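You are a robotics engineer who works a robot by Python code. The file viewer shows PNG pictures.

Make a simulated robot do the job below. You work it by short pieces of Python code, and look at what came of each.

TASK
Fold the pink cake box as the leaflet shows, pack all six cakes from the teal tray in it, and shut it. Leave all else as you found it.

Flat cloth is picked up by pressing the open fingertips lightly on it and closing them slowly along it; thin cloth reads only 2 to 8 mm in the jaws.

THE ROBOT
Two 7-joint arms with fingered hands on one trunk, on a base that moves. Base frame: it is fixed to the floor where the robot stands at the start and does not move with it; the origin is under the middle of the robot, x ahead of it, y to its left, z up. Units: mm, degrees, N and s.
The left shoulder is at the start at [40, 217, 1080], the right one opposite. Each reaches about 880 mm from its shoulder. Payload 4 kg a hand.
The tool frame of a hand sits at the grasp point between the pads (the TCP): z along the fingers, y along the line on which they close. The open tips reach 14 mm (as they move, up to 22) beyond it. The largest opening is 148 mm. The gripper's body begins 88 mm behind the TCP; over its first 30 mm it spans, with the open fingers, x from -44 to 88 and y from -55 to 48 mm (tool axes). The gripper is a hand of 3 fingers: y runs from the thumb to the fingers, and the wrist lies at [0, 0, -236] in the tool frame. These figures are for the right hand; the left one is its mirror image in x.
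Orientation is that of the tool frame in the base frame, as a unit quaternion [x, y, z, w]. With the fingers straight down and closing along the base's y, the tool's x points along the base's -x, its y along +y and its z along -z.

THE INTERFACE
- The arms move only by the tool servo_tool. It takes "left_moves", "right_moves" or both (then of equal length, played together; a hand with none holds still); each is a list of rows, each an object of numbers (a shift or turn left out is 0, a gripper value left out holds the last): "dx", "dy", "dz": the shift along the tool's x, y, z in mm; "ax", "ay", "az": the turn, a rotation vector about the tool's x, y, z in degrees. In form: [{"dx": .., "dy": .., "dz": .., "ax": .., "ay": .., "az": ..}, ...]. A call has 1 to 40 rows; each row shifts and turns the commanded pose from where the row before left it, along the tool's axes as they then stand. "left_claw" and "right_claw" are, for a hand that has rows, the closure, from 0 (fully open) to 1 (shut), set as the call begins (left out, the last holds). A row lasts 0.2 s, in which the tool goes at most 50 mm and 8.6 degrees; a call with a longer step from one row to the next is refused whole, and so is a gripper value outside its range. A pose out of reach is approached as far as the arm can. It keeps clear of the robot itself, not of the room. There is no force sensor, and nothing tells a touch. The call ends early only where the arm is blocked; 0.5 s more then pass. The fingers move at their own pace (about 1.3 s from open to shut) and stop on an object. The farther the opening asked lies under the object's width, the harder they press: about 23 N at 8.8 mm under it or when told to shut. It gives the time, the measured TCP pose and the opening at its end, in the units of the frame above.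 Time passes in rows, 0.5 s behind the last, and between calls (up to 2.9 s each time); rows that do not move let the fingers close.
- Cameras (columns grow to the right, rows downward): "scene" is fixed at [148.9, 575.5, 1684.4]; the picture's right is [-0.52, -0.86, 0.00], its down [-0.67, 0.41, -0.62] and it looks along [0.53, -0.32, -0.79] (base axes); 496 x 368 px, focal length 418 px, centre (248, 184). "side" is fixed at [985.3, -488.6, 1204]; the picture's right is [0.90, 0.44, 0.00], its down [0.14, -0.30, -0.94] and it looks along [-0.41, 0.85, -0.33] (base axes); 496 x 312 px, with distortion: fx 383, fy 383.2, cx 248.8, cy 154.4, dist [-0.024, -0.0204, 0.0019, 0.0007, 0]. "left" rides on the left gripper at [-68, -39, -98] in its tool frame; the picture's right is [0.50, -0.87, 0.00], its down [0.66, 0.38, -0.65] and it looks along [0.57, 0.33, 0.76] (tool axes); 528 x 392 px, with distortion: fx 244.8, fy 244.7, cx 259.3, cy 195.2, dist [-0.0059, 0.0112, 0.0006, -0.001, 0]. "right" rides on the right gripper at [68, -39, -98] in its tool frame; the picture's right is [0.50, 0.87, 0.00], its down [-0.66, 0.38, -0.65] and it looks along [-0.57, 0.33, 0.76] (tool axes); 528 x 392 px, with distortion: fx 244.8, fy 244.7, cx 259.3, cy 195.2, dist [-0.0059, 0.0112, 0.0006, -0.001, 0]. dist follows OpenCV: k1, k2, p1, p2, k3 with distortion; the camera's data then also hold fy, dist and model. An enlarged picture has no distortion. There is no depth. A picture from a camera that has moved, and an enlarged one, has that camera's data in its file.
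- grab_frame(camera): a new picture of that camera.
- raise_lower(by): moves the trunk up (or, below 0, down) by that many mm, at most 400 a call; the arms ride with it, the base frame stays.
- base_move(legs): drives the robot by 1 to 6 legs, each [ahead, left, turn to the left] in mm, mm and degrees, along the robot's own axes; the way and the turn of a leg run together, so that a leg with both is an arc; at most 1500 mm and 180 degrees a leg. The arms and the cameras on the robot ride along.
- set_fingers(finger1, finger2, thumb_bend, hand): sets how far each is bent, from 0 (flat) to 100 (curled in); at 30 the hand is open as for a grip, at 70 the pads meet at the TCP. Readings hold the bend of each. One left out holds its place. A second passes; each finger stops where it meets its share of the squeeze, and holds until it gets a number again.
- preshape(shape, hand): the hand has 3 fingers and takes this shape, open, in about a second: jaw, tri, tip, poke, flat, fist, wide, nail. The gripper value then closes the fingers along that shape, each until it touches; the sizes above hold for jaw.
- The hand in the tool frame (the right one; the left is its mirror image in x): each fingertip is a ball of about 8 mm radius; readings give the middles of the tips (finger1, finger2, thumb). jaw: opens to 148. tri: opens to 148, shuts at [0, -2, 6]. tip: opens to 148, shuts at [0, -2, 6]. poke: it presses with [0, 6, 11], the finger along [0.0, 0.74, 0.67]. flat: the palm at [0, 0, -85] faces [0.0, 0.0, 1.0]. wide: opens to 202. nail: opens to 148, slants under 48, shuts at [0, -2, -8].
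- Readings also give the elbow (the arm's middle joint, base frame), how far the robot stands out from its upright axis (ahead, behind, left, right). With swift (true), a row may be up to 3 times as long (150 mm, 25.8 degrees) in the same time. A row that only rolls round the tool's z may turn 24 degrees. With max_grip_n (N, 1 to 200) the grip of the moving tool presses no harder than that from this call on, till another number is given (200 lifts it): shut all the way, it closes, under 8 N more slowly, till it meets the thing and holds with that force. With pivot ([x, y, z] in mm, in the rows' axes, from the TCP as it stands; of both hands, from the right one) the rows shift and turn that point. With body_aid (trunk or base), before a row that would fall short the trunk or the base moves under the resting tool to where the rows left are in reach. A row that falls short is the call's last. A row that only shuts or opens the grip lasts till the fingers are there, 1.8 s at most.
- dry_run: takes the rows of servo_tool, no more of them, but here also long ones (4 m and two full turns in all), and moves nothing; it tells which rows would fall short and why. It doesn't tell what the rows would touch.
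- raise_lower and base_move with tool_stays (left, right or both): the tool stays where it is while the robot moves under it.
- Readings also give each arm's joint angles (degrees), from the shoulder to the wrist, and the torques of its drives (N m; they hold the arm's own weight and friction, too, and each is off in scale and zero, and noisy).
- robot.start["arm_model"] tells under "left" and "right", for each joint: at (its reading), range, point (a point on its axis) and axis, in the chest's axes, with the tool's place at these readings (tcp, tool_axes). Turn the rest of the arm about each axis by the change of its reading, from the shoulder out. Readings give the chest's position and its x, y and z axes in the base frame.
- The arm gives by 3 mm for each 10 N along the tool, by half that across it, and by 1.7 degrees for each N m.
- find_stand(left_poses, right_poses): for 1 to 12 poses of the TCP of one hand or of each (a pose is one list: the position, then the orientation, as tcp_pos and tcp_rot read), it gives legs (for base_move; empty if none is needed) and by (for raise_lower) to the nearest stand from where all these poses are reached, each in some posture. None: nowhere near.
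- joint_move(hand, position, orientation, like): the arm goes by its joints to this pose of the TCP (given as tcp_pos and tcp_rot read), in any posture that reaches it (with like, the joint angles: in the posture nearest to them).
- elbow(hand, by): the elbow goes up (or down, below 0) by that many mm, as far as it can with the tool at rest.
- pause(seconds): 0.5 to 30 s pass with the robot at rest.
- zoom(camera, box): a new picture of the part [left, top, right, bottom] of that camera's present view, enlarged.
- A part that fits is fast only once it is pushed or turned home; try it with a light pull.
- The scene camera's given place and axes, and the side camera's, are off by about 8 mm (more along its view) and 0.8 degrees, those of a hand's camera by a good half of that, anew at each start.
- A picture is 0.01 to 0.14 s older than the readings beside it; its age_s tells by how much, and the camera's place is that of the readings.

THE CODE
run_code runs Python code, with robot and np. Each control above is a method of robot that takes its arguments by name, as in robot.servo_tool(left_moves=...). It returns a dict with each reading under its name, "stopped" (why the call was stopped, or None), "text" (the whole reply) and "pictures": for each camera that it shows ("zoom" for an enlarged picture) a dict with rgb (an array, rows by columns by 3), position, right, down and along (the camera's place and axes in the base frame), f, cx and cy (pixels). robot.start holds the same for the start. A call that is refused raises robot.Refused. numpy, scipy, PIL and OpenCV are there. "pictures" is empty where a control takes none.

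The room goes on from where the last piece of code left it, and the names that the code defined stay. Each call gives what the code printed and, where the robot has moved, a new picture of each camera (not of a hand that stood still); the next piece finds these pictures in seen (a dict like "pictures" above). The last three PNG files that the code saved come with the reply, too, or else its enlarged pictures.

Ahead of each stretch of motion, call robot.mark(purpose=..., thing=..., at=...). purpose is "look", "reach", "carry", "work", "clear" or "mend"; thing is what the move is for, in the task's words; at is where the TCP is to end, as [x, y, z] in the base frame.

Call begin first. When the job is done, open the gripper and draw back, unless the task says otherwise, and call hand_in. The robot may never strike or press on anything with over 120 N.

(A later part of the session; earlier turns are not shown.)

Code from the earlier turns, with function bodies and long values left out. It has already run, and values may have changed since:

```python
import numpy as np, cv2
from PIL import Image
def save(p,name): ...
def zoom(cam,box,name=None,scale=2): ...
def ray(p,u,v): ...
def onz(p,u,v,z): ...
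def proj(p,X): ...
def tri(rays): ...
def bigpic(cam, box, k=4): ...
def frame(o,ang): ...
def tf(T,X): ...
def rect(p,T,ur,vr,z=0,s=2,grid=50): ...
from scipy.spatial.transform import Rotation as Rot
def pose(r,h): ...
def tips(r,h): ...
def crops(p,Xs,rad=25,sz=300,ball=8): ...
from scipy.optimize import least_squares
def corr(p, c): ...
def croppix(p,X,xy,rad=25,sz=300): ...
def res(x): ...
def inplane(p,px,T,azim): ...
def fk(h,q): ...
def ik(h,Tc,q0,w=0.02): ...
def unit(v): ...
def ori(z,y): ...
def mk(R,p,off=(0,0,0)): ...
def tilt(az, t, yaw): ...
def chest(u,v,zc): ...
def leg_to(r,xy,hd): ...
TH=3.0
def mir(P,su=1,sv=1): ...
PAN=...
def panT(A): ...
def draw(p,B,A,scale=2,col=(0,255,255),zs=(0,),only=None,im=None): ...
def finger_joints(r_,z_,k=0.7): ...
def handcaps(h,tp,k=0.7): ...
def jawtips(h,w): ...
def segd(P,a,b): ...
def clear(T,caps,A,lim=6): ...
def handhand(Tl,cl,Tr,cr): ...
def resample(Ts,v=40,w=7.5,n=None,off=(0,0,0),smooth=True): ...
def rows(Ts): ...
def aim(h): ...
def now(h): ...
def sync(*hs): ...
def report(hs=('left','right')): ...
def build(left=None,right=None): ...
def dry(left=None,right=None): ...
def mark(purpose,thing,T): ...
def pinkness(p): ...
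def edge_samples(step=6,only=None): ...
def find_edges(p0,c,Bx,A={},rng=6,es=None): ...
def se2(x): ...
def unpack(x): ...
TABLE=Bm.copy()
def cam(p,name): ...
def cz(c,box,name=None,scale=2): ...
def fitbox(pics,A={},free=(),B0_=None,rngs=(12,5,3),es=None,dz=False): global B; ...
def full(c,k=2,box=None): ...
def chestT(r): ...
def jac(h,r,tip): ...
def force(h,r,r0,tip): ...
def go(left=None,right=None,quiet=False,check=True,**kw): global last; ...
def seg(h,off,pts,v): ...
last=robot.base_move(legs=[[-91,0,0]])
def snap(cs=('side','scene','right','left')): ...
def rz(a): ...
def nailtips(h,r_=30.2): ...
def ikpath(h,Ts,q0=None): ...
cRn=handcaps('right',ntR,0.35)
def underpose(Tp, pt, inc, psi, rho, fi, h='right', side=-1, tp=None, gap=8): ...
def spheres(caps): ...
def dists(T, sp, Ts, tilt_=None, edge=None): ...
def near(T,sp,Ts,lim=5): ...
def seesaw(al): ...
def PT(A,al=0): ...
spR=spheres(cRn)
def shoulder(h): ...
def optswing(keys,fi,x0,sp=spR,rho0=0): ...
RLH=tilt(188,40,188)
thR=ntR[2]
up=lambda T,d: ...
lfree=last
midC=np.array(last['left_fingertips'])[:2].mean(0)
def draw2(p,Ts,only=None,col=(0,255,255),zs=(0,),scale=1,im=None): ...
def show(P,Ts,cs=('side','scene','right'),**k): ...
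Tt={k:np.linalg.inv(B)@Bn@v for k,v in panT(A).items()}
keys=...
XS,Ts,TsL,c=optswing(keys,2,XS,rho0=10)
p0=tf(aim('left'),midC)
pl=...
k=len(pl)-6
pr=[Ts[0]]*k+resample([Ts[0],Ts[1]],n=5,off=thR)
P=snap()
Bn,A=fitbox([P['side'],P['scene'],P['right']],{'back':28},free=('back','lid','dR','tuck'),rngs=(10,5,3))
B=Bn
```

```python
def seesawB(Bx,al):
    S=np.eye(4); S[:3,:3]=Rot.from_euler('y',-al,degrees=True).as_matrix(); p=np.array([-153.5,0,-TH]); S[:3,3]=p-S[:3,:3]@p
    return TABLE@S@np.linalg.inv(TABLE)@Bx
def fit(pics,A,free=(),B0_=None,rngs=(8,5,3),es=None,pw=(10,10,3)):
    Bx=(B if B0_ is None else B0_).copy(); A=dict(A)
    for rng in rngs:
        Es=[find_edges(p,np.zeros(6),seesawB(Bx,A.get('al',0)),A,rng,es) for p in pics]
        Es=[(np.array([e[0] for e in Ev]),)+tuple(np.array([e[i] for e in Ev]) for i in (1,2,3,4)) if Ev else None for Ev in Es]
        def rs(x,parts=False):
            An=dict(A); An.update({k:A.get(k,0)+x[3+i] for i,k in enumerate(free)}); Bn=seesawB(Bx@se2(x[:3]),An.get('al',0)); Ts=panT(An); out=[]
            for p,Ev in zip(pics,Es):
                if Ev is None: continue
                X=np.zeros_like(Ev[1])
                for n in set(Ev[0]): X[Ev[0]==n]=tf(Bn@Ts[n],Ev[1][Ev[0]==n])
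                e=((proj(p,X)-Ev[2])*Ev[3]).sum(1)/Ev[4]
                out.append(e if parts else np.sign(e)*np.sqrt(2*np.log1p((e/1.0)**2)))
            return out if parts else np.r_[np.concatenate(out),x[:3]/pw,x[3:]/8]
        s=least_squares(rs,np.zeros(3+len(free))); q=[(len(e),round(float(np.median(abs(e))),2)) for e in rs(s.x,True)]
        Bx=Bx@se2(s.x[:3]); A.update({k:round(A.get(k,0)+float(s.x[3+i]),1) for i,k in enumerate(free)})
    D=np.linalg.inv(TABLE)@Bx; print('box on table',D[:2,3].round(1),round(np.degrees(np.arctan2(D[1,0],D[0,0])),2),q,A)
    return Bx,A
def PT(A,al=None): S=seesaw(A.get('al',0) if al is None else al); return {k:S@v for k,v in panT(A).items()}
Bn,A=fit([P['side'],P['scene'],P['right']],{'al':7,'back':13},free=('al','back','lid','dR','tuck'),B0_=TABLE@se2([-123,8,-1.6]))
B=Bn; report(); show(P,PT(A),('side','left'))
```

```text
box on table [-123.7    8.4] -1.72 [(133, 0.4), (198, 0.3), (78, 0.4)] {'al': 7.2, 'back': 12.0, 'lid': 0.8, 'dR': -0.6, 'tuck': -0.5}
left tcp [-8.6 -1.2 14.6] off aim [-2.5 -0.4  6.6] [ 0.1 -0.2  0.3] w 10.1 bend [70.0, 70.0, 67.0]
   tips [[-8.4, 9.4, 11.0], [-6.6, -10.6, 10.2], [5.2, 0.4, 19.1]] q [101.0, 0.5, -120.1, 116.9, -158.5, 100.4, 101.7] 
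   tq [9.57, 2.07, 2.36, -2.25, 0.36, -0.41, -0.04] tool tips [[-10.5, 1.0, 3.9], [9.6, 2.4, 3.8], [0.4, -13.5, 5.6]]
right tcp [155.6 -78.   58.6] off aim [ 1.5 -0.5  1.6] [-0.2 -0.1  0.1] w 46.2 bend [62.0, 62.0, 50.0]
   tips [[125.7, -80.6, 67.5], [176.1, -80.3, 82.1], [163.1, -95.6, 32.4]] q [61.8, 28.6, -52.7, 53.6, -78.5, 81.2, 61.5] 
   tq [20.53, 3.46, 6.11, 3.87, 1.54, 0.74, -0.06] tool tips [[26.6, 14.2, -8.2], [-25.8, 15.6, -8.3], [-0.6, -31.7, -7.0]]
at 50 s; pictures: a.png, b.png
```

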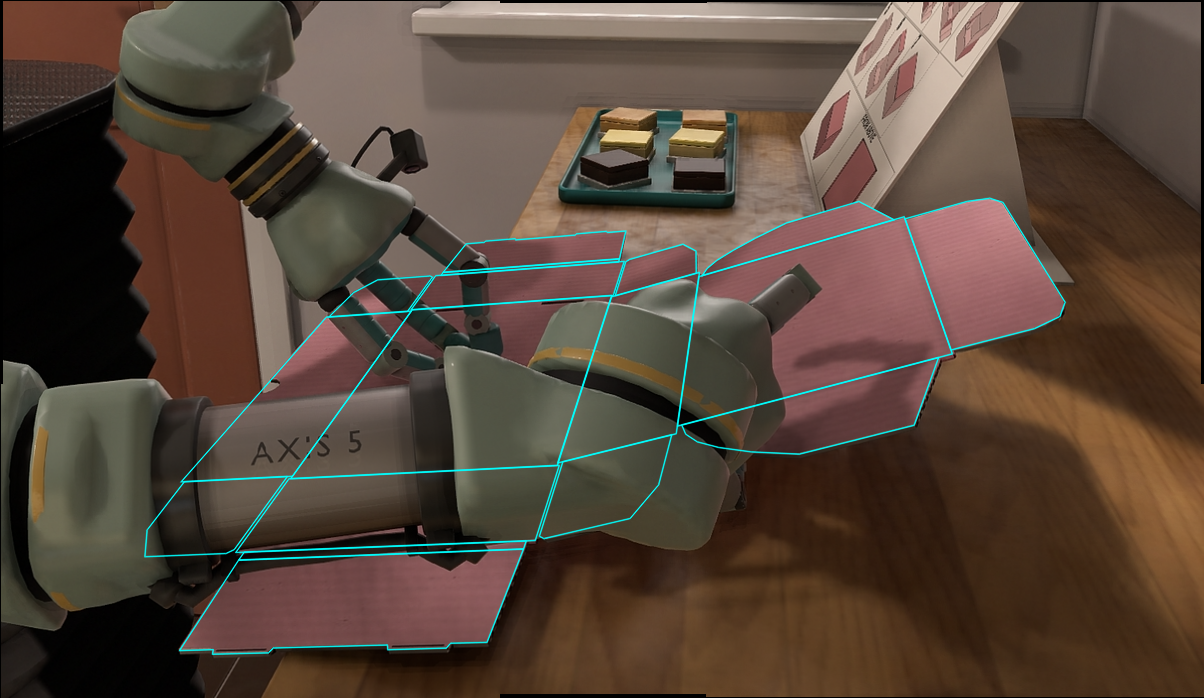

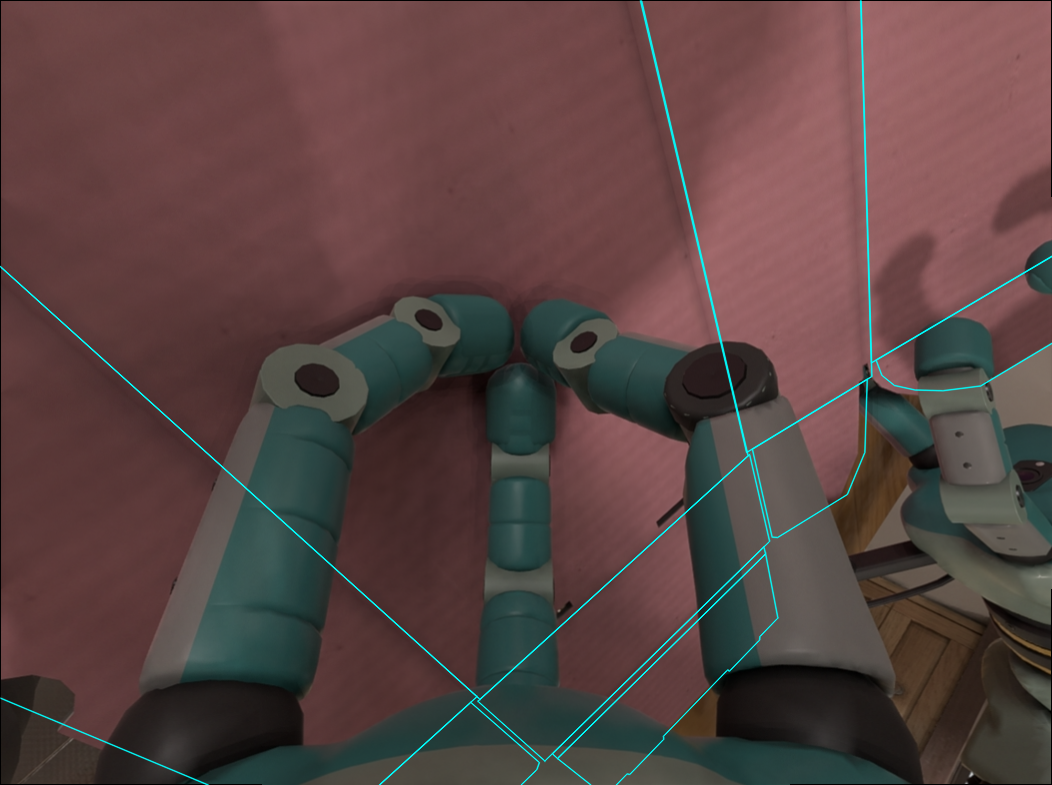

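```python
T=up(aim('left'),[24,0,-1.5])
mark('work','pink cake box back wall',T)
go(left=resample([aim('left'),T],v=8))
print(force('left',last,lfree,midC))
P=snap(('side','scene','right'))
Bn,A=fit(list(P.values()),{'al':2,'back':24},free=('al','back','lid','dR','tuck'),rngs=(12,6,3))
show(P,{k:np.linalg.inv(B)@seesawB(Bn,A['al'])@v for k,v in panT(A).items()},('side',))
```

```text
t 51.4
left tcp [15.1 -0.8 14. ] off aim [-2.8  0.1  7.5] [0.1 0.  0.3] w 8.8 bend [70.0, 69.0, 67.0]
   tips [[12.1, 5.2, 4.8], [15.6, -8.7, 5.9], [28.9, 0.8, 18.4]] q [100.3, 1.8, -119.4, 112.5, -157.1, 97.1, 98.3] 
   tq [8.36, 2.22, 1.72, -2.55, 0.33, -0.45, -0.05] tool tips [[-6.3, 7.5, 5.8], [7.9, 5.7, 5.8], [0.4, -13.5, 5.6]]
(array([-8.78,  1.06, 16.98]), array([-0.1,  0. ,  0.6, -0.8,  0.4, -0. ,  0. ]))
box on table [-120.1    7.9] -1.94 [(134, 0.35), (208, 0.35), (70, 0.53)] {'al': 0.1, 'back': 29.5, 'lid': 0.8, 'dR': -0.4, 'tuck': 0.6}
at 51 s; pictures: scene, right, left, side, a.png
```

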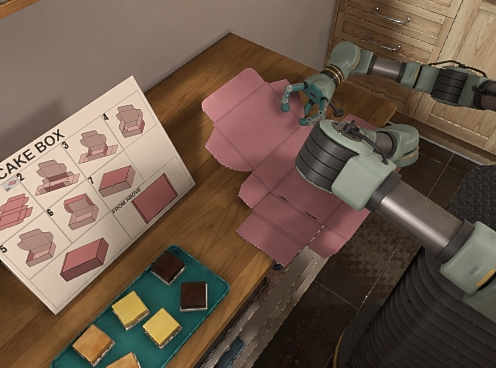

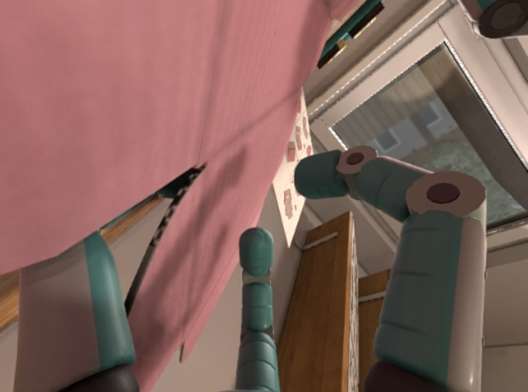

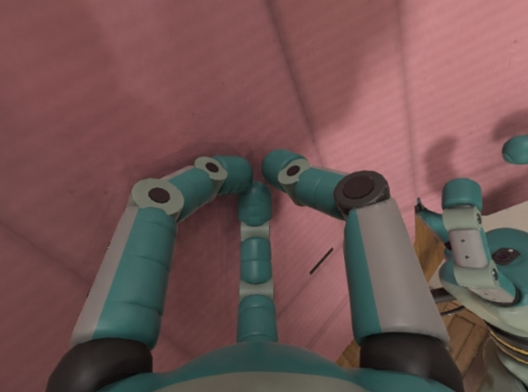

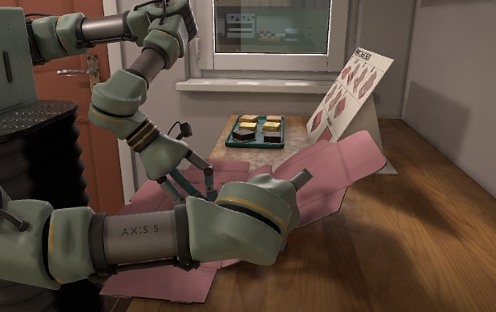

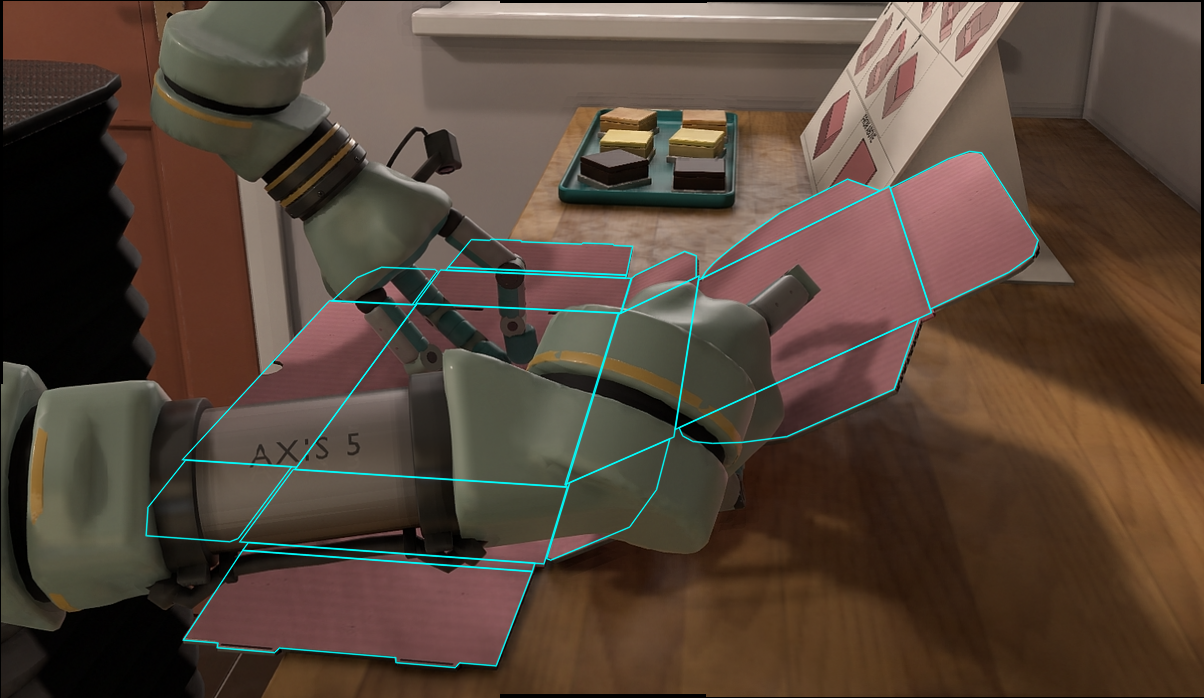

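```python
B=Bn
spL=spheres(handcaps('left',last['left_fingertips']))
for th in (100,110,115,120,125): print(th,{k:v for k,v in near(now('left'),spL,PT({'back':th,'lid':2}),10).items() if k[1] not in('base','table')})
ths=np.array([k[0]['back'] for k in keys[1:]],float)
def swing(th): 
    k=[np.interp(th,ths,XS[1:,i]) for i in range(5)]; return underpose(panT({'back':th})['back'],k[:2],*k[2:],2)
wp=[aim('right')]+[swing(t) for t in np.arange(38,111,8)]
print([ {k:v for k,v in near(T,spR,PT({'back':t}),3).items() if k[0]!='f2t'} for T,t in zip(wp[1:],np.arange(38,111,8))])
print(handhand(now('left'),handcaps('left',last['left_fingertips']),swing(122),cRn))
pr=resample(wp,v=12,w=7.5,off=thR)
mark('work','pink cake box back wall',pr[-1])
go(right=pr)
P=snap()
Bn,A=fit([P['side'],P['scene'],P['left']],{'al':0,'back':109},free=('al','back','lid','dR','tuck'),rngs=(12,6,3))
show(P,{k:np.linalg.inv(B)@seesawB(Bn,A['al'])@v for k,v in panT(A).items()},('side','scene'))
```

```text
100 {}
110 {}
115 {('f2p', 'lid'): 6.9, ('f2m', 'lid'): 7.9}
120 {('f2m', 'back'): 6.9, ('f2p', 'lid'): -1.1, ('f2m', 'lid'): -0.1}
125 {('f2m', 'back'): 1.3, ('f2t', 'back'): 7.0, ('f2p', 'lid'): -9.1, ('f2m', 'lid'): -8.1, ('f2t', 'lid'): 8.6, ('palm', 'lid'): -1.8, ('cam', 'lid'): -3.0, ('wrist', 'tuck'): 3.1}
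[{}, {}, {('cam', 'eBR'): -5.5}, {('cam', 'eBR'): 1.5}, {}, {}, {}, {}, {}, {}]
(40.8, 'palm', 'f1m')
t 54.6
right tcp [ 27.9 -91.1  75.7] off aim [ 1.5 -0.7  2.9] [ 0.3 -0.1 -0. ] w 46.5 bend [62.0, 62.0, 51.0]
   tips [[20.4, -107.4, 50.1], [6.7, -93.1, 98.7], [58.5, -95.9, 84.3]] q [46.0, 41.7, -42.0, 88.0, -79.3, 77.0, -13.2] 
   tq [15.63, 5.58, 5.68, 3.99, 1.17, 0.68, -0.16] tool tips [[26.6, 14.2, -8.2], [-25.8, 15.6, -8.3], [0.5, -31.3, -7.2]]
box on table [-120.     7.9] -2.0 [(77, 0.39), (119, 0.26), (13, 0.85)] {'al': 0.1, 'back': 106.0, 'lid': 0.8, 'dR': -8.5, 'tuck': 0.5}
at 55 s; pictures: scene, right, side, a.png, b.png
```

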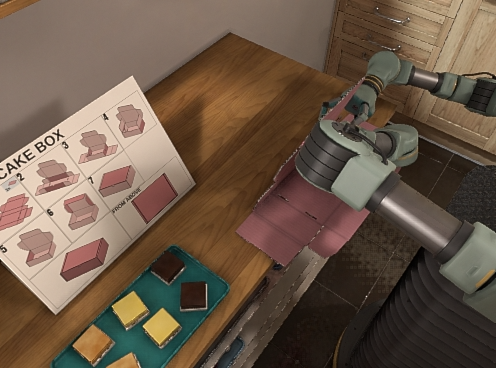

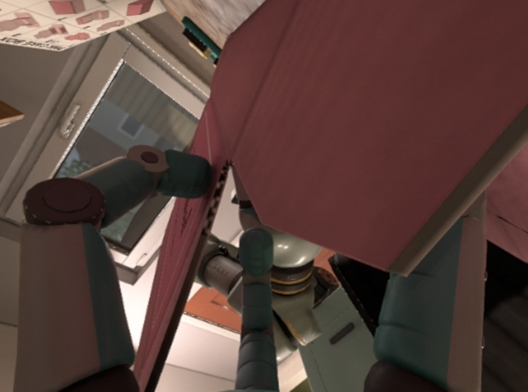

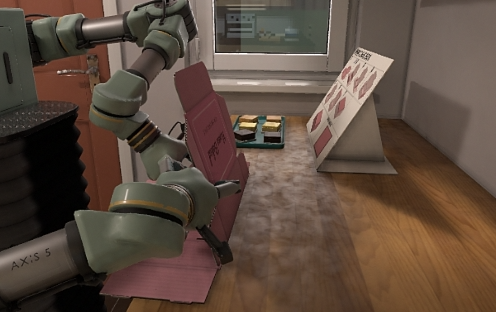

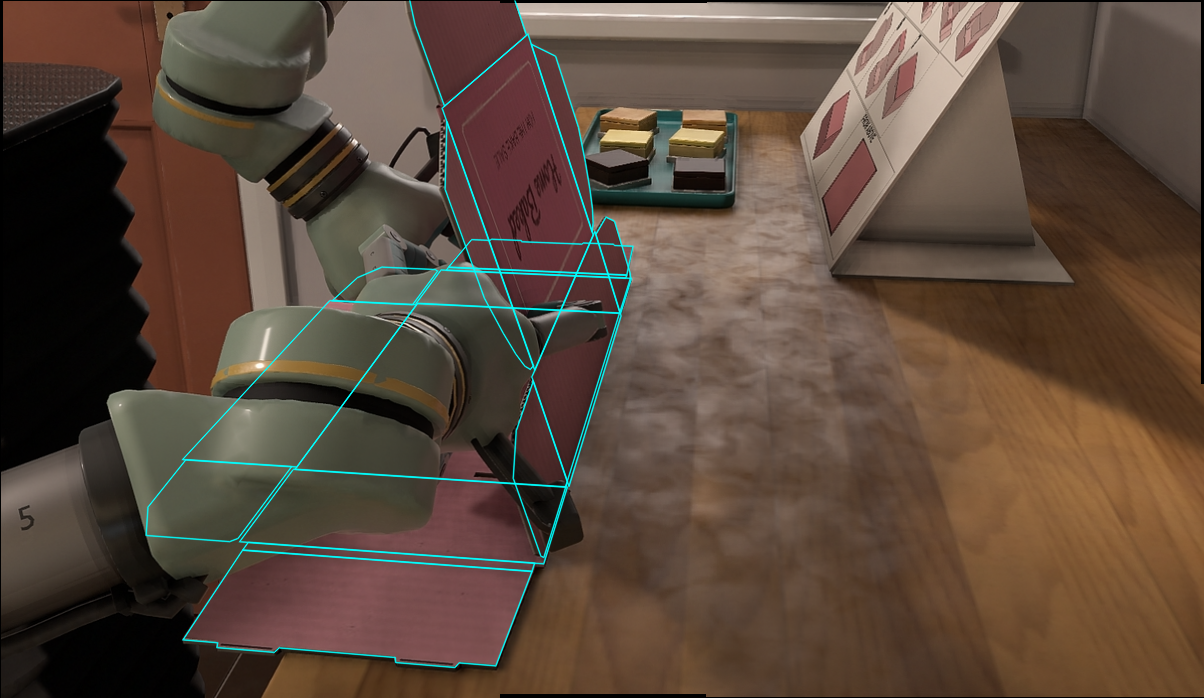

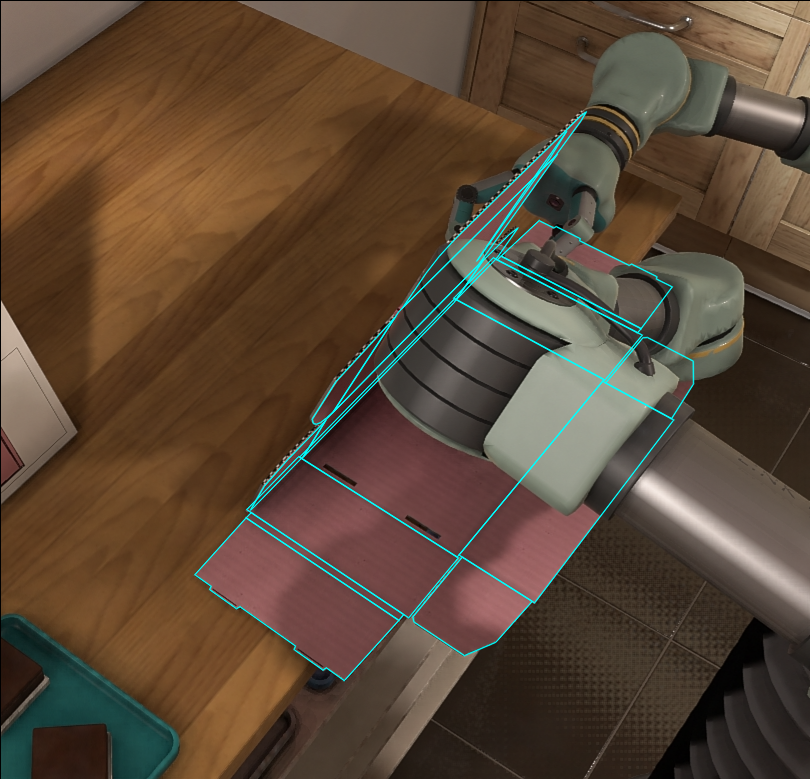

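```python
B=Bn
wp=[aim('right')]+[swing(t) for t in (101,92)]
pr=resample(wp,v=12,w=7.5,off=thR)
mark('work','pink cake box back wall',pr[-1])
go(right=pr)
P=snap(('side','scene','right'))
def fitshow(P,A0,free,cs=('side','scene'),use=None,rngs=(12,6,3),**k):
    global B
    Bn,A=fit([P[c] for c in (use or P)],A0,free=free,rngs=rngs,**k); B=Bn; show(P,PT(A),cs); return A
A=fitshow(P,{'back':93},('back','lid','dR','tuck','eBR'),cs=('side','right'),rngs=(20,8,3))
```

```text
t 55.9
right tcp [ 54.5 -89.8  83.5] off aim [ 2.6 -0.3  3.8] [ 0.1 -0.2 -0. ] w 42.3 bend [62.0, 62.0, 52.0]
   tips [[40.5, -105.7, 60.6], [40.0, -91.8, 111.1], [84.5, -95.2, 84.0]] q [52.4, 37.8, -45.6, 76.2, -77.6, 85.2, -7.0] 
   tq [16.5, 3.91, 4.46, 2.69, 0.72, 0.61, -0.15] tool tips [[26.6, 14.2, -8.2], [-25.8, 15.6, -8.3], [0.5, -29.6, -7.4]]
box on table [-120.     7.9] -1.97 [(76, 0.35), (168, 0.39), (22, 0.69)] {'back': 90.0, 'lid': -0.4, 'dR': -6.8, 'tuck': 3.3, 'eBR': -1.0}
at 56 s; pictures: scene, right, side, a.png, b.png
```

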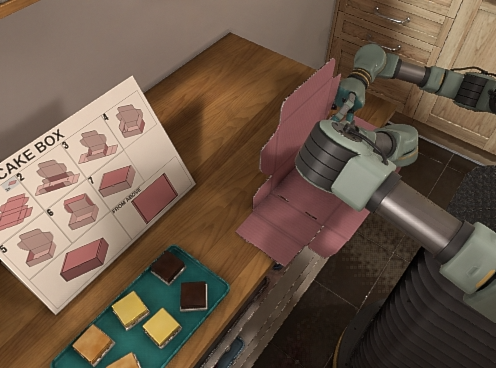

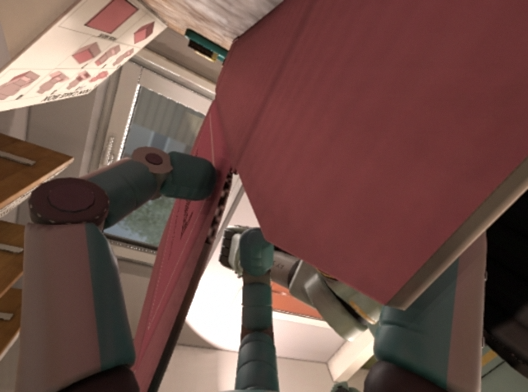

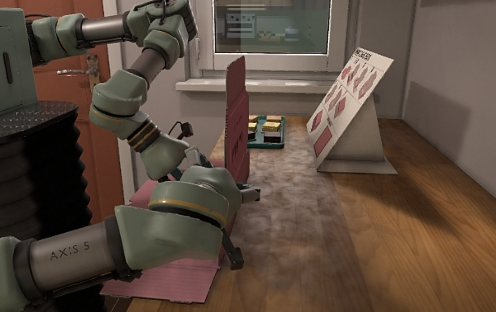

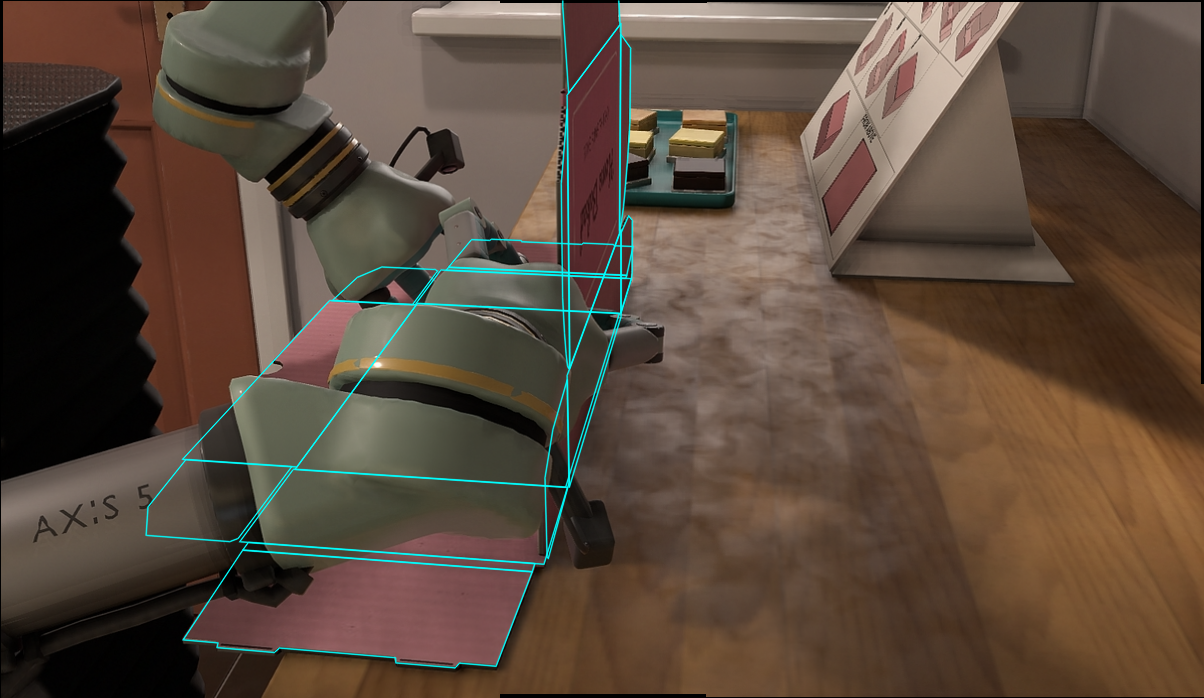

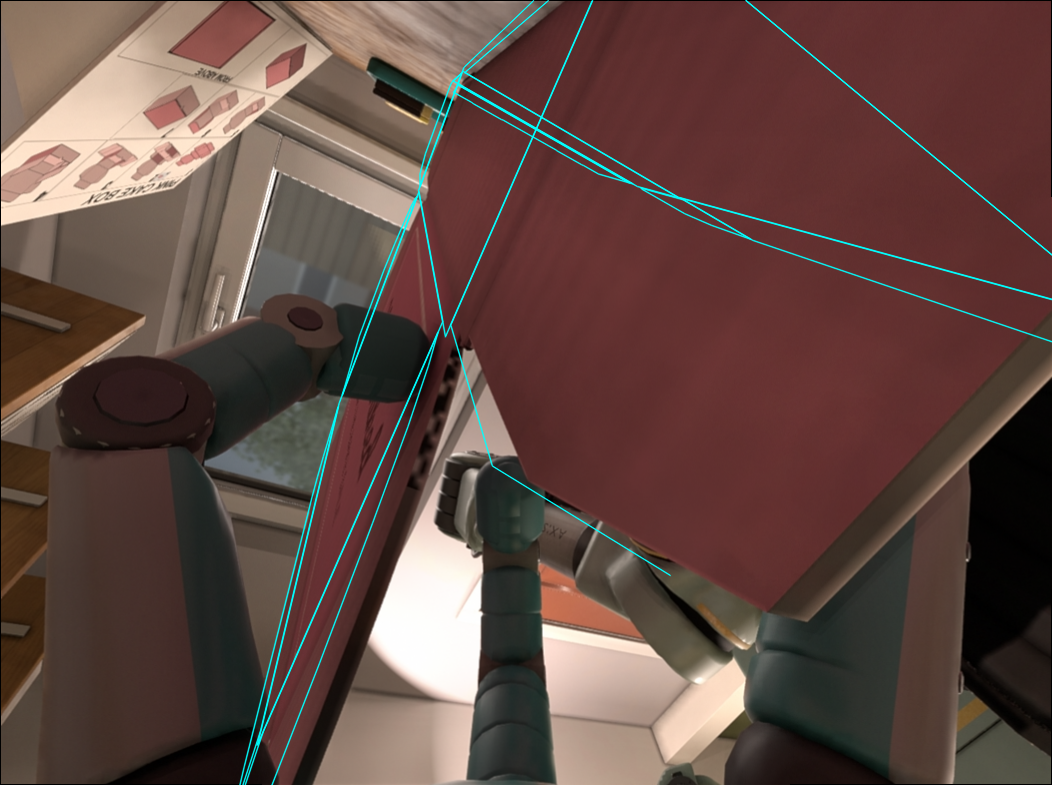

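```python
cz('right',[150,130,270,220],'a.png'); cz('scene',[315,85,385,137],'b.png')
```

```text
at 56 s; pictures: a.png, b.png
```

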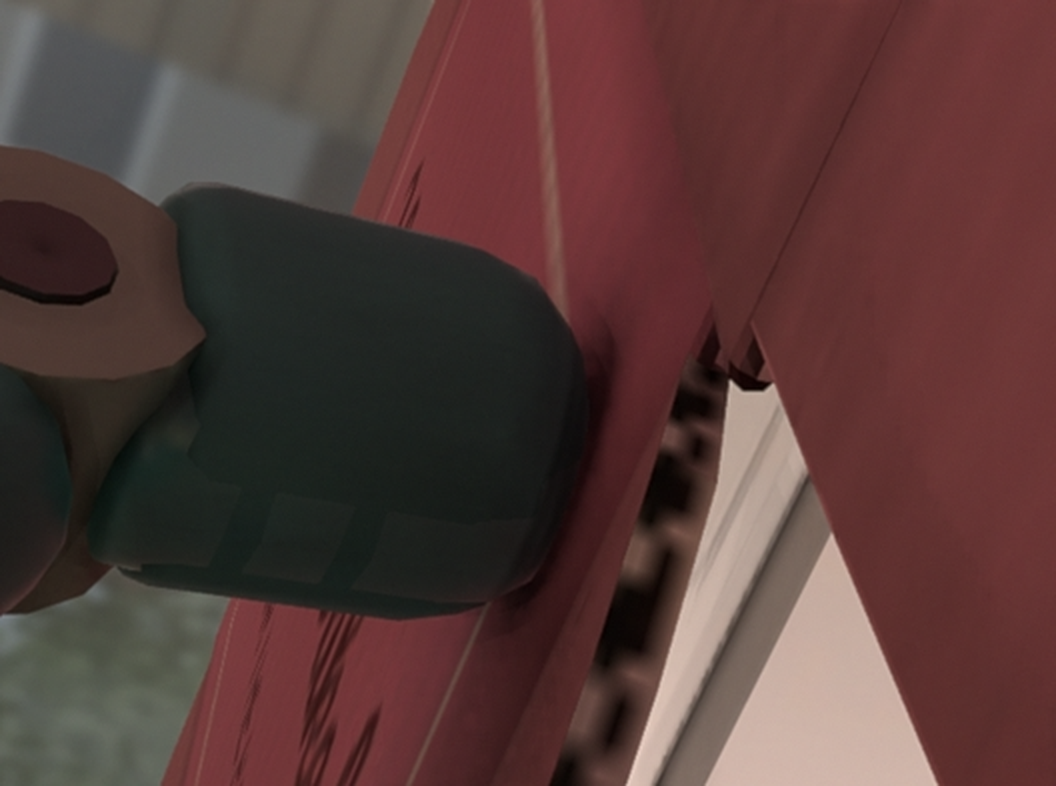

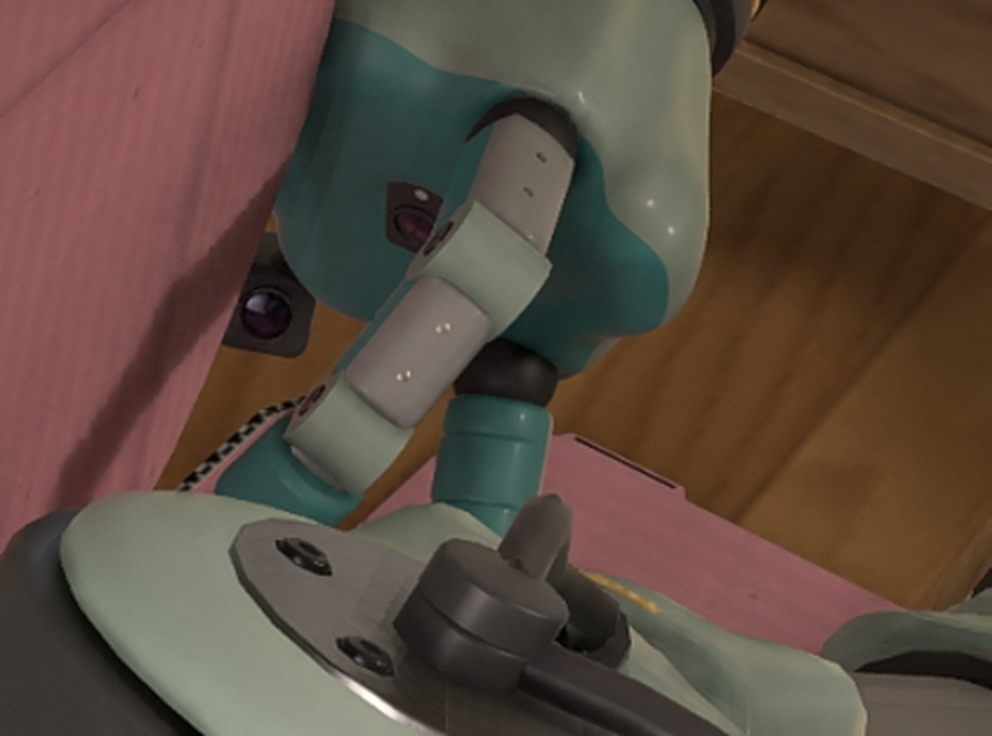

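```python
T=swing(92); Tp=panT({'back':92})['back']; T2=panT({'back':82})['back']@np.linalg.inv(Tp)@T
print(near(T2,spR,PT({'back':88}),3))
pr=resample([aim('right'),T2],v=12,w=7.5,off=thR)
mark('work','pink cake box back wall',pr[-1])
go(right=pr)
P=snap(('side','scene'))
A=fitshow(P,{'back':86},('back','lid','dR','tuck'),cs=('side',),rngs=(20,8,3))
cz('right',[150,130,270,220],'b.png')
```

```text
{('palm', 'dR'): 1.4}
t 57.1
right tcp [ 68.3 -88.8  84.4] off aim [1.8 0.8 1.8] [-0.  -0.  -0.2] w 42.8 bend [62.0, 62.0, 51.0]
   tips [[50.3, -104.6, 64.4], [58.8, -90.7, 114.2], [97.7, -93.3, 79.6]] q [56.2, 35.3, -48.4, 68.3, -76.8, 91.0, -3.4] 
   tq [18.24, 1.92, 4.36, 3.34, 1.0, 0.69, -0.12] tool tips [[26.6, 14.2, -8.2], [-25.8, 15.6, -8.3], [0.2, -29.5, -6.4]]
box on table [-120.2    7.8] -2.0 [(77, 0.46), (182, 0.35)] {'back': 80.1, 'lid': -0.2, 'dR': -6.2, 'tuck': 0.3}
at 57 s; pictures: scene, right, side, a.png, b.png
```

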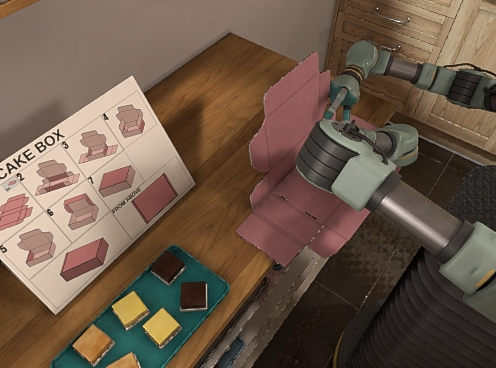

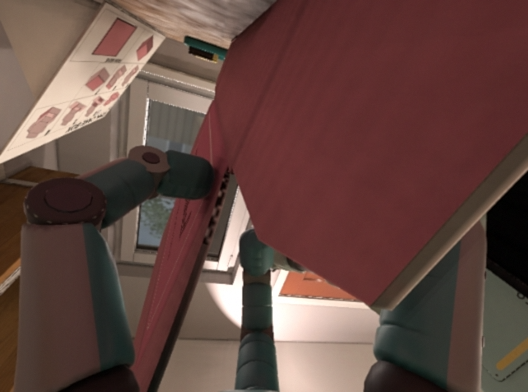

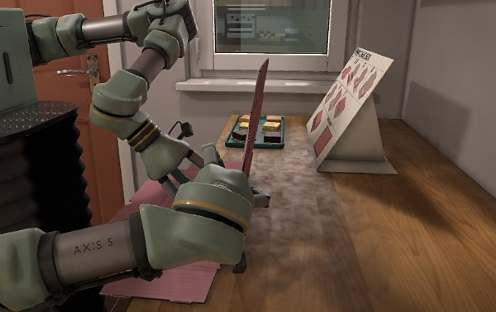

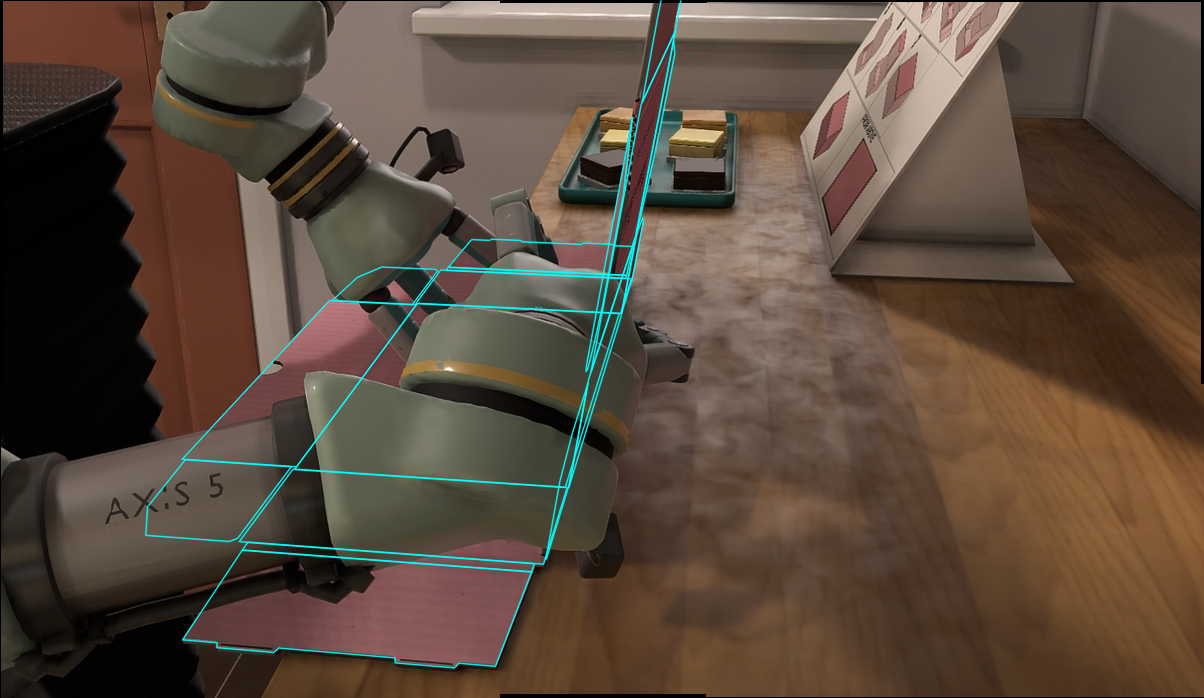

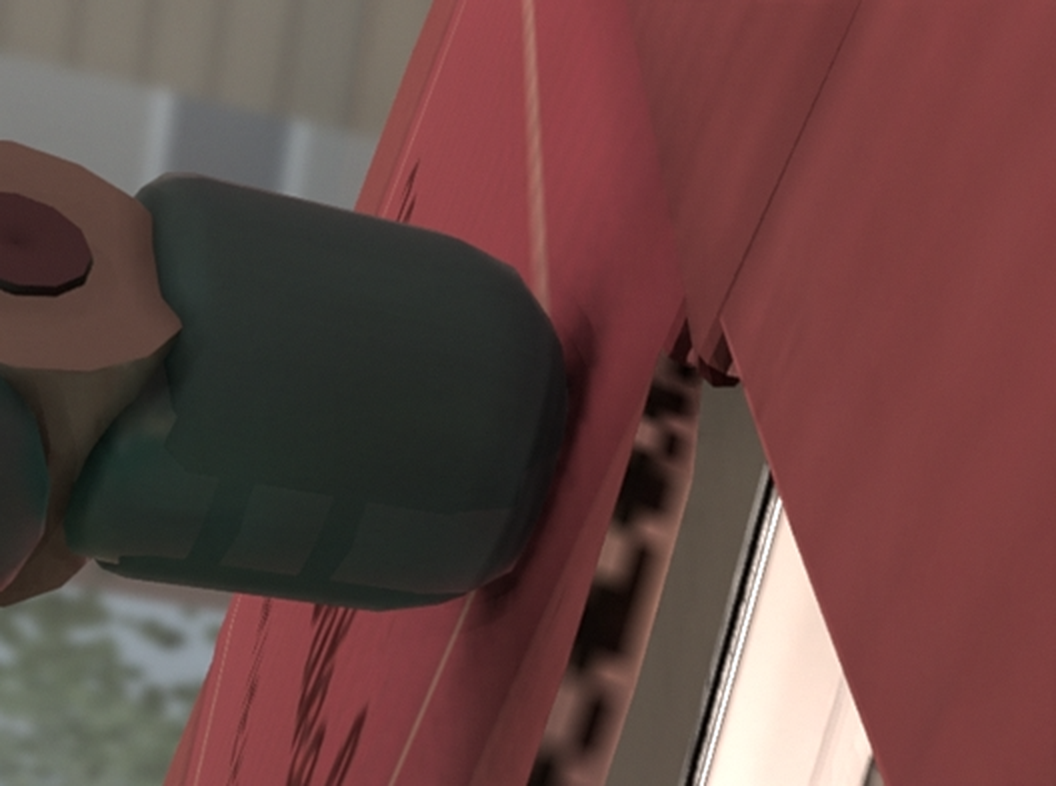

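```python
cz('scene',[290,50,380,125],'a.png'); cz('right',[60,200,320,392],'b.png'); cz('left',[330,60,528,260],'c.png')
print(near(now('right'),spR,PT({'back':80}),8))
```

```text
{('f2t', 'lid'): -1.2, ('cam', 'eBR'): 6.5, ('f2t', 'dR'): 4.6}
at 57 s; pictures: a.png, b.png, c.png
```

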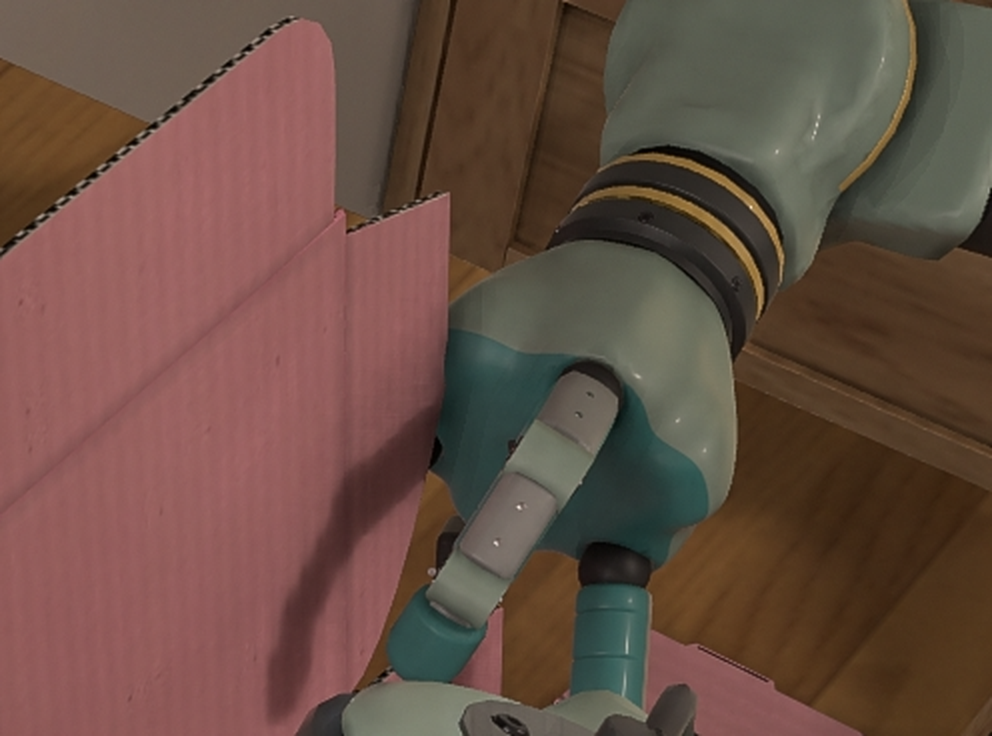

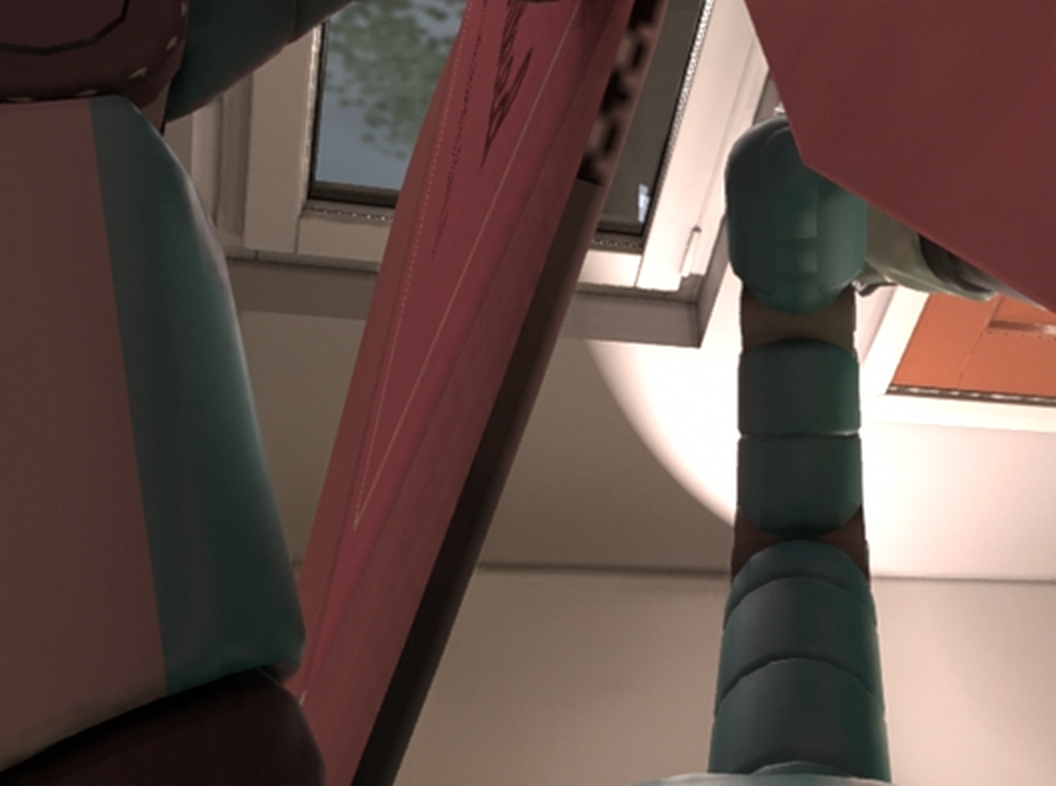

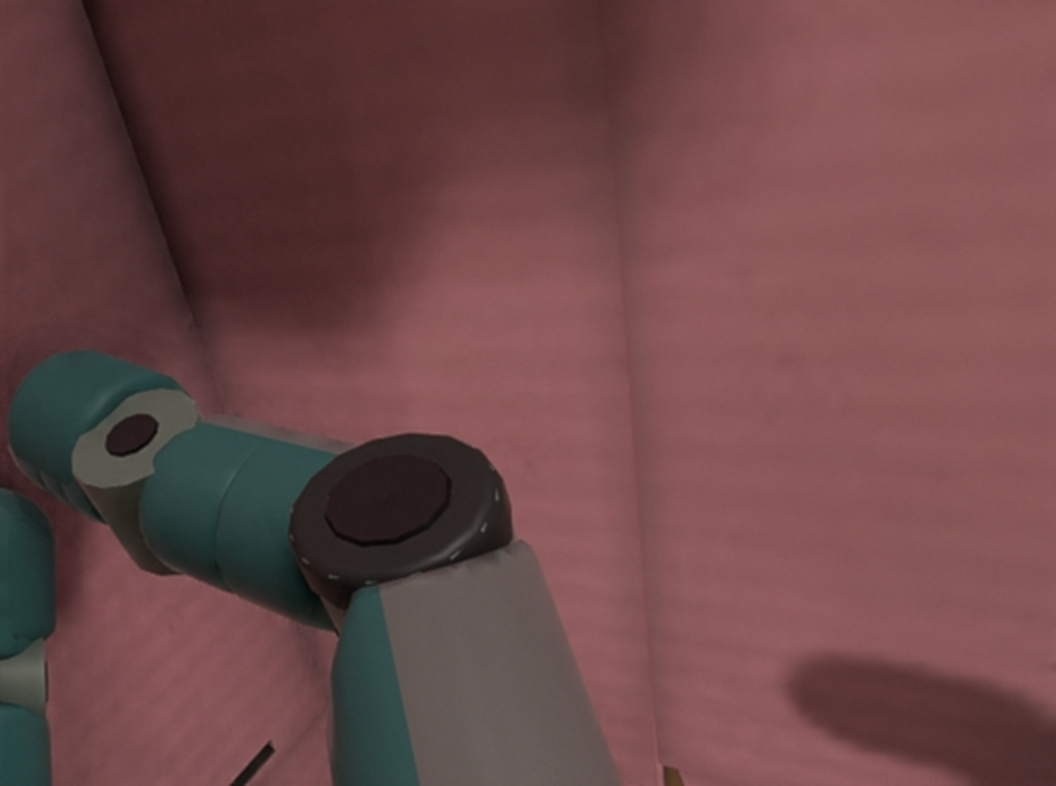

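```python
T2=up(aim('right'),[30,0,0])
for th in (62,68,74): print(th,near(T2,spR,PT({'back':th}),4))
pr=resample([aim('right'),T2],v=12)
mark('work','pink cake box back wall',pr[-1])
go(right=pr)
P=snap(('side','scene'))
A=fitshow(P,{'back':67},('back','lid','dR','tuck'),cs=('side',),rngs=(20,8,3))
cz('right',[150,130,270,220],'b.png')
print(near(now('right'),spR,PT(A),8))
```

```text
62 {('f2t', 'lid'): -1.9, ('f2t', 'dR'): 3.6}
68 {}
74 {('palm', 'dR'): 3.6}
t 59.1
right tcp [ 96.6 -90.9  83.6] off aim [-0.  -1.4  1. ] [-0.2 -0.   0.3] w 42.3 bend [62.0, 62.0, 51.0]
   tips [[78.8, -107.0, 63.6], [87.1, -92.9, 113.4], [127.8, -95.5, 78.5]] q [61.2, 31.1, -51.3, 55.6, -78.0, 97.3, -11.2] 
   tq [20.35, 3.1, 4.84, 2.25, 1.02, 0.51, -0.16] tool tips [[26.6, 14.2, -8.2], [-25.8, 15.6, -8.3], [0.3, -31.2, -6.9]]
box on table [-120.     7.9] -1.98 [(94, 0.45), (208, 0.31)] {'back': 62.2, 'lid': 0.3, 'dR': -1.3, 'tuck': 0.8}
{('f2t', 'lid'): -2.1, ('f2p', 'dR'): 5.6, ('f2t', 'dR'): 2.4, ('palm', 'dR'): 6.1}
at 59 s; pictures: scene, right, side, a.png, b.png
```

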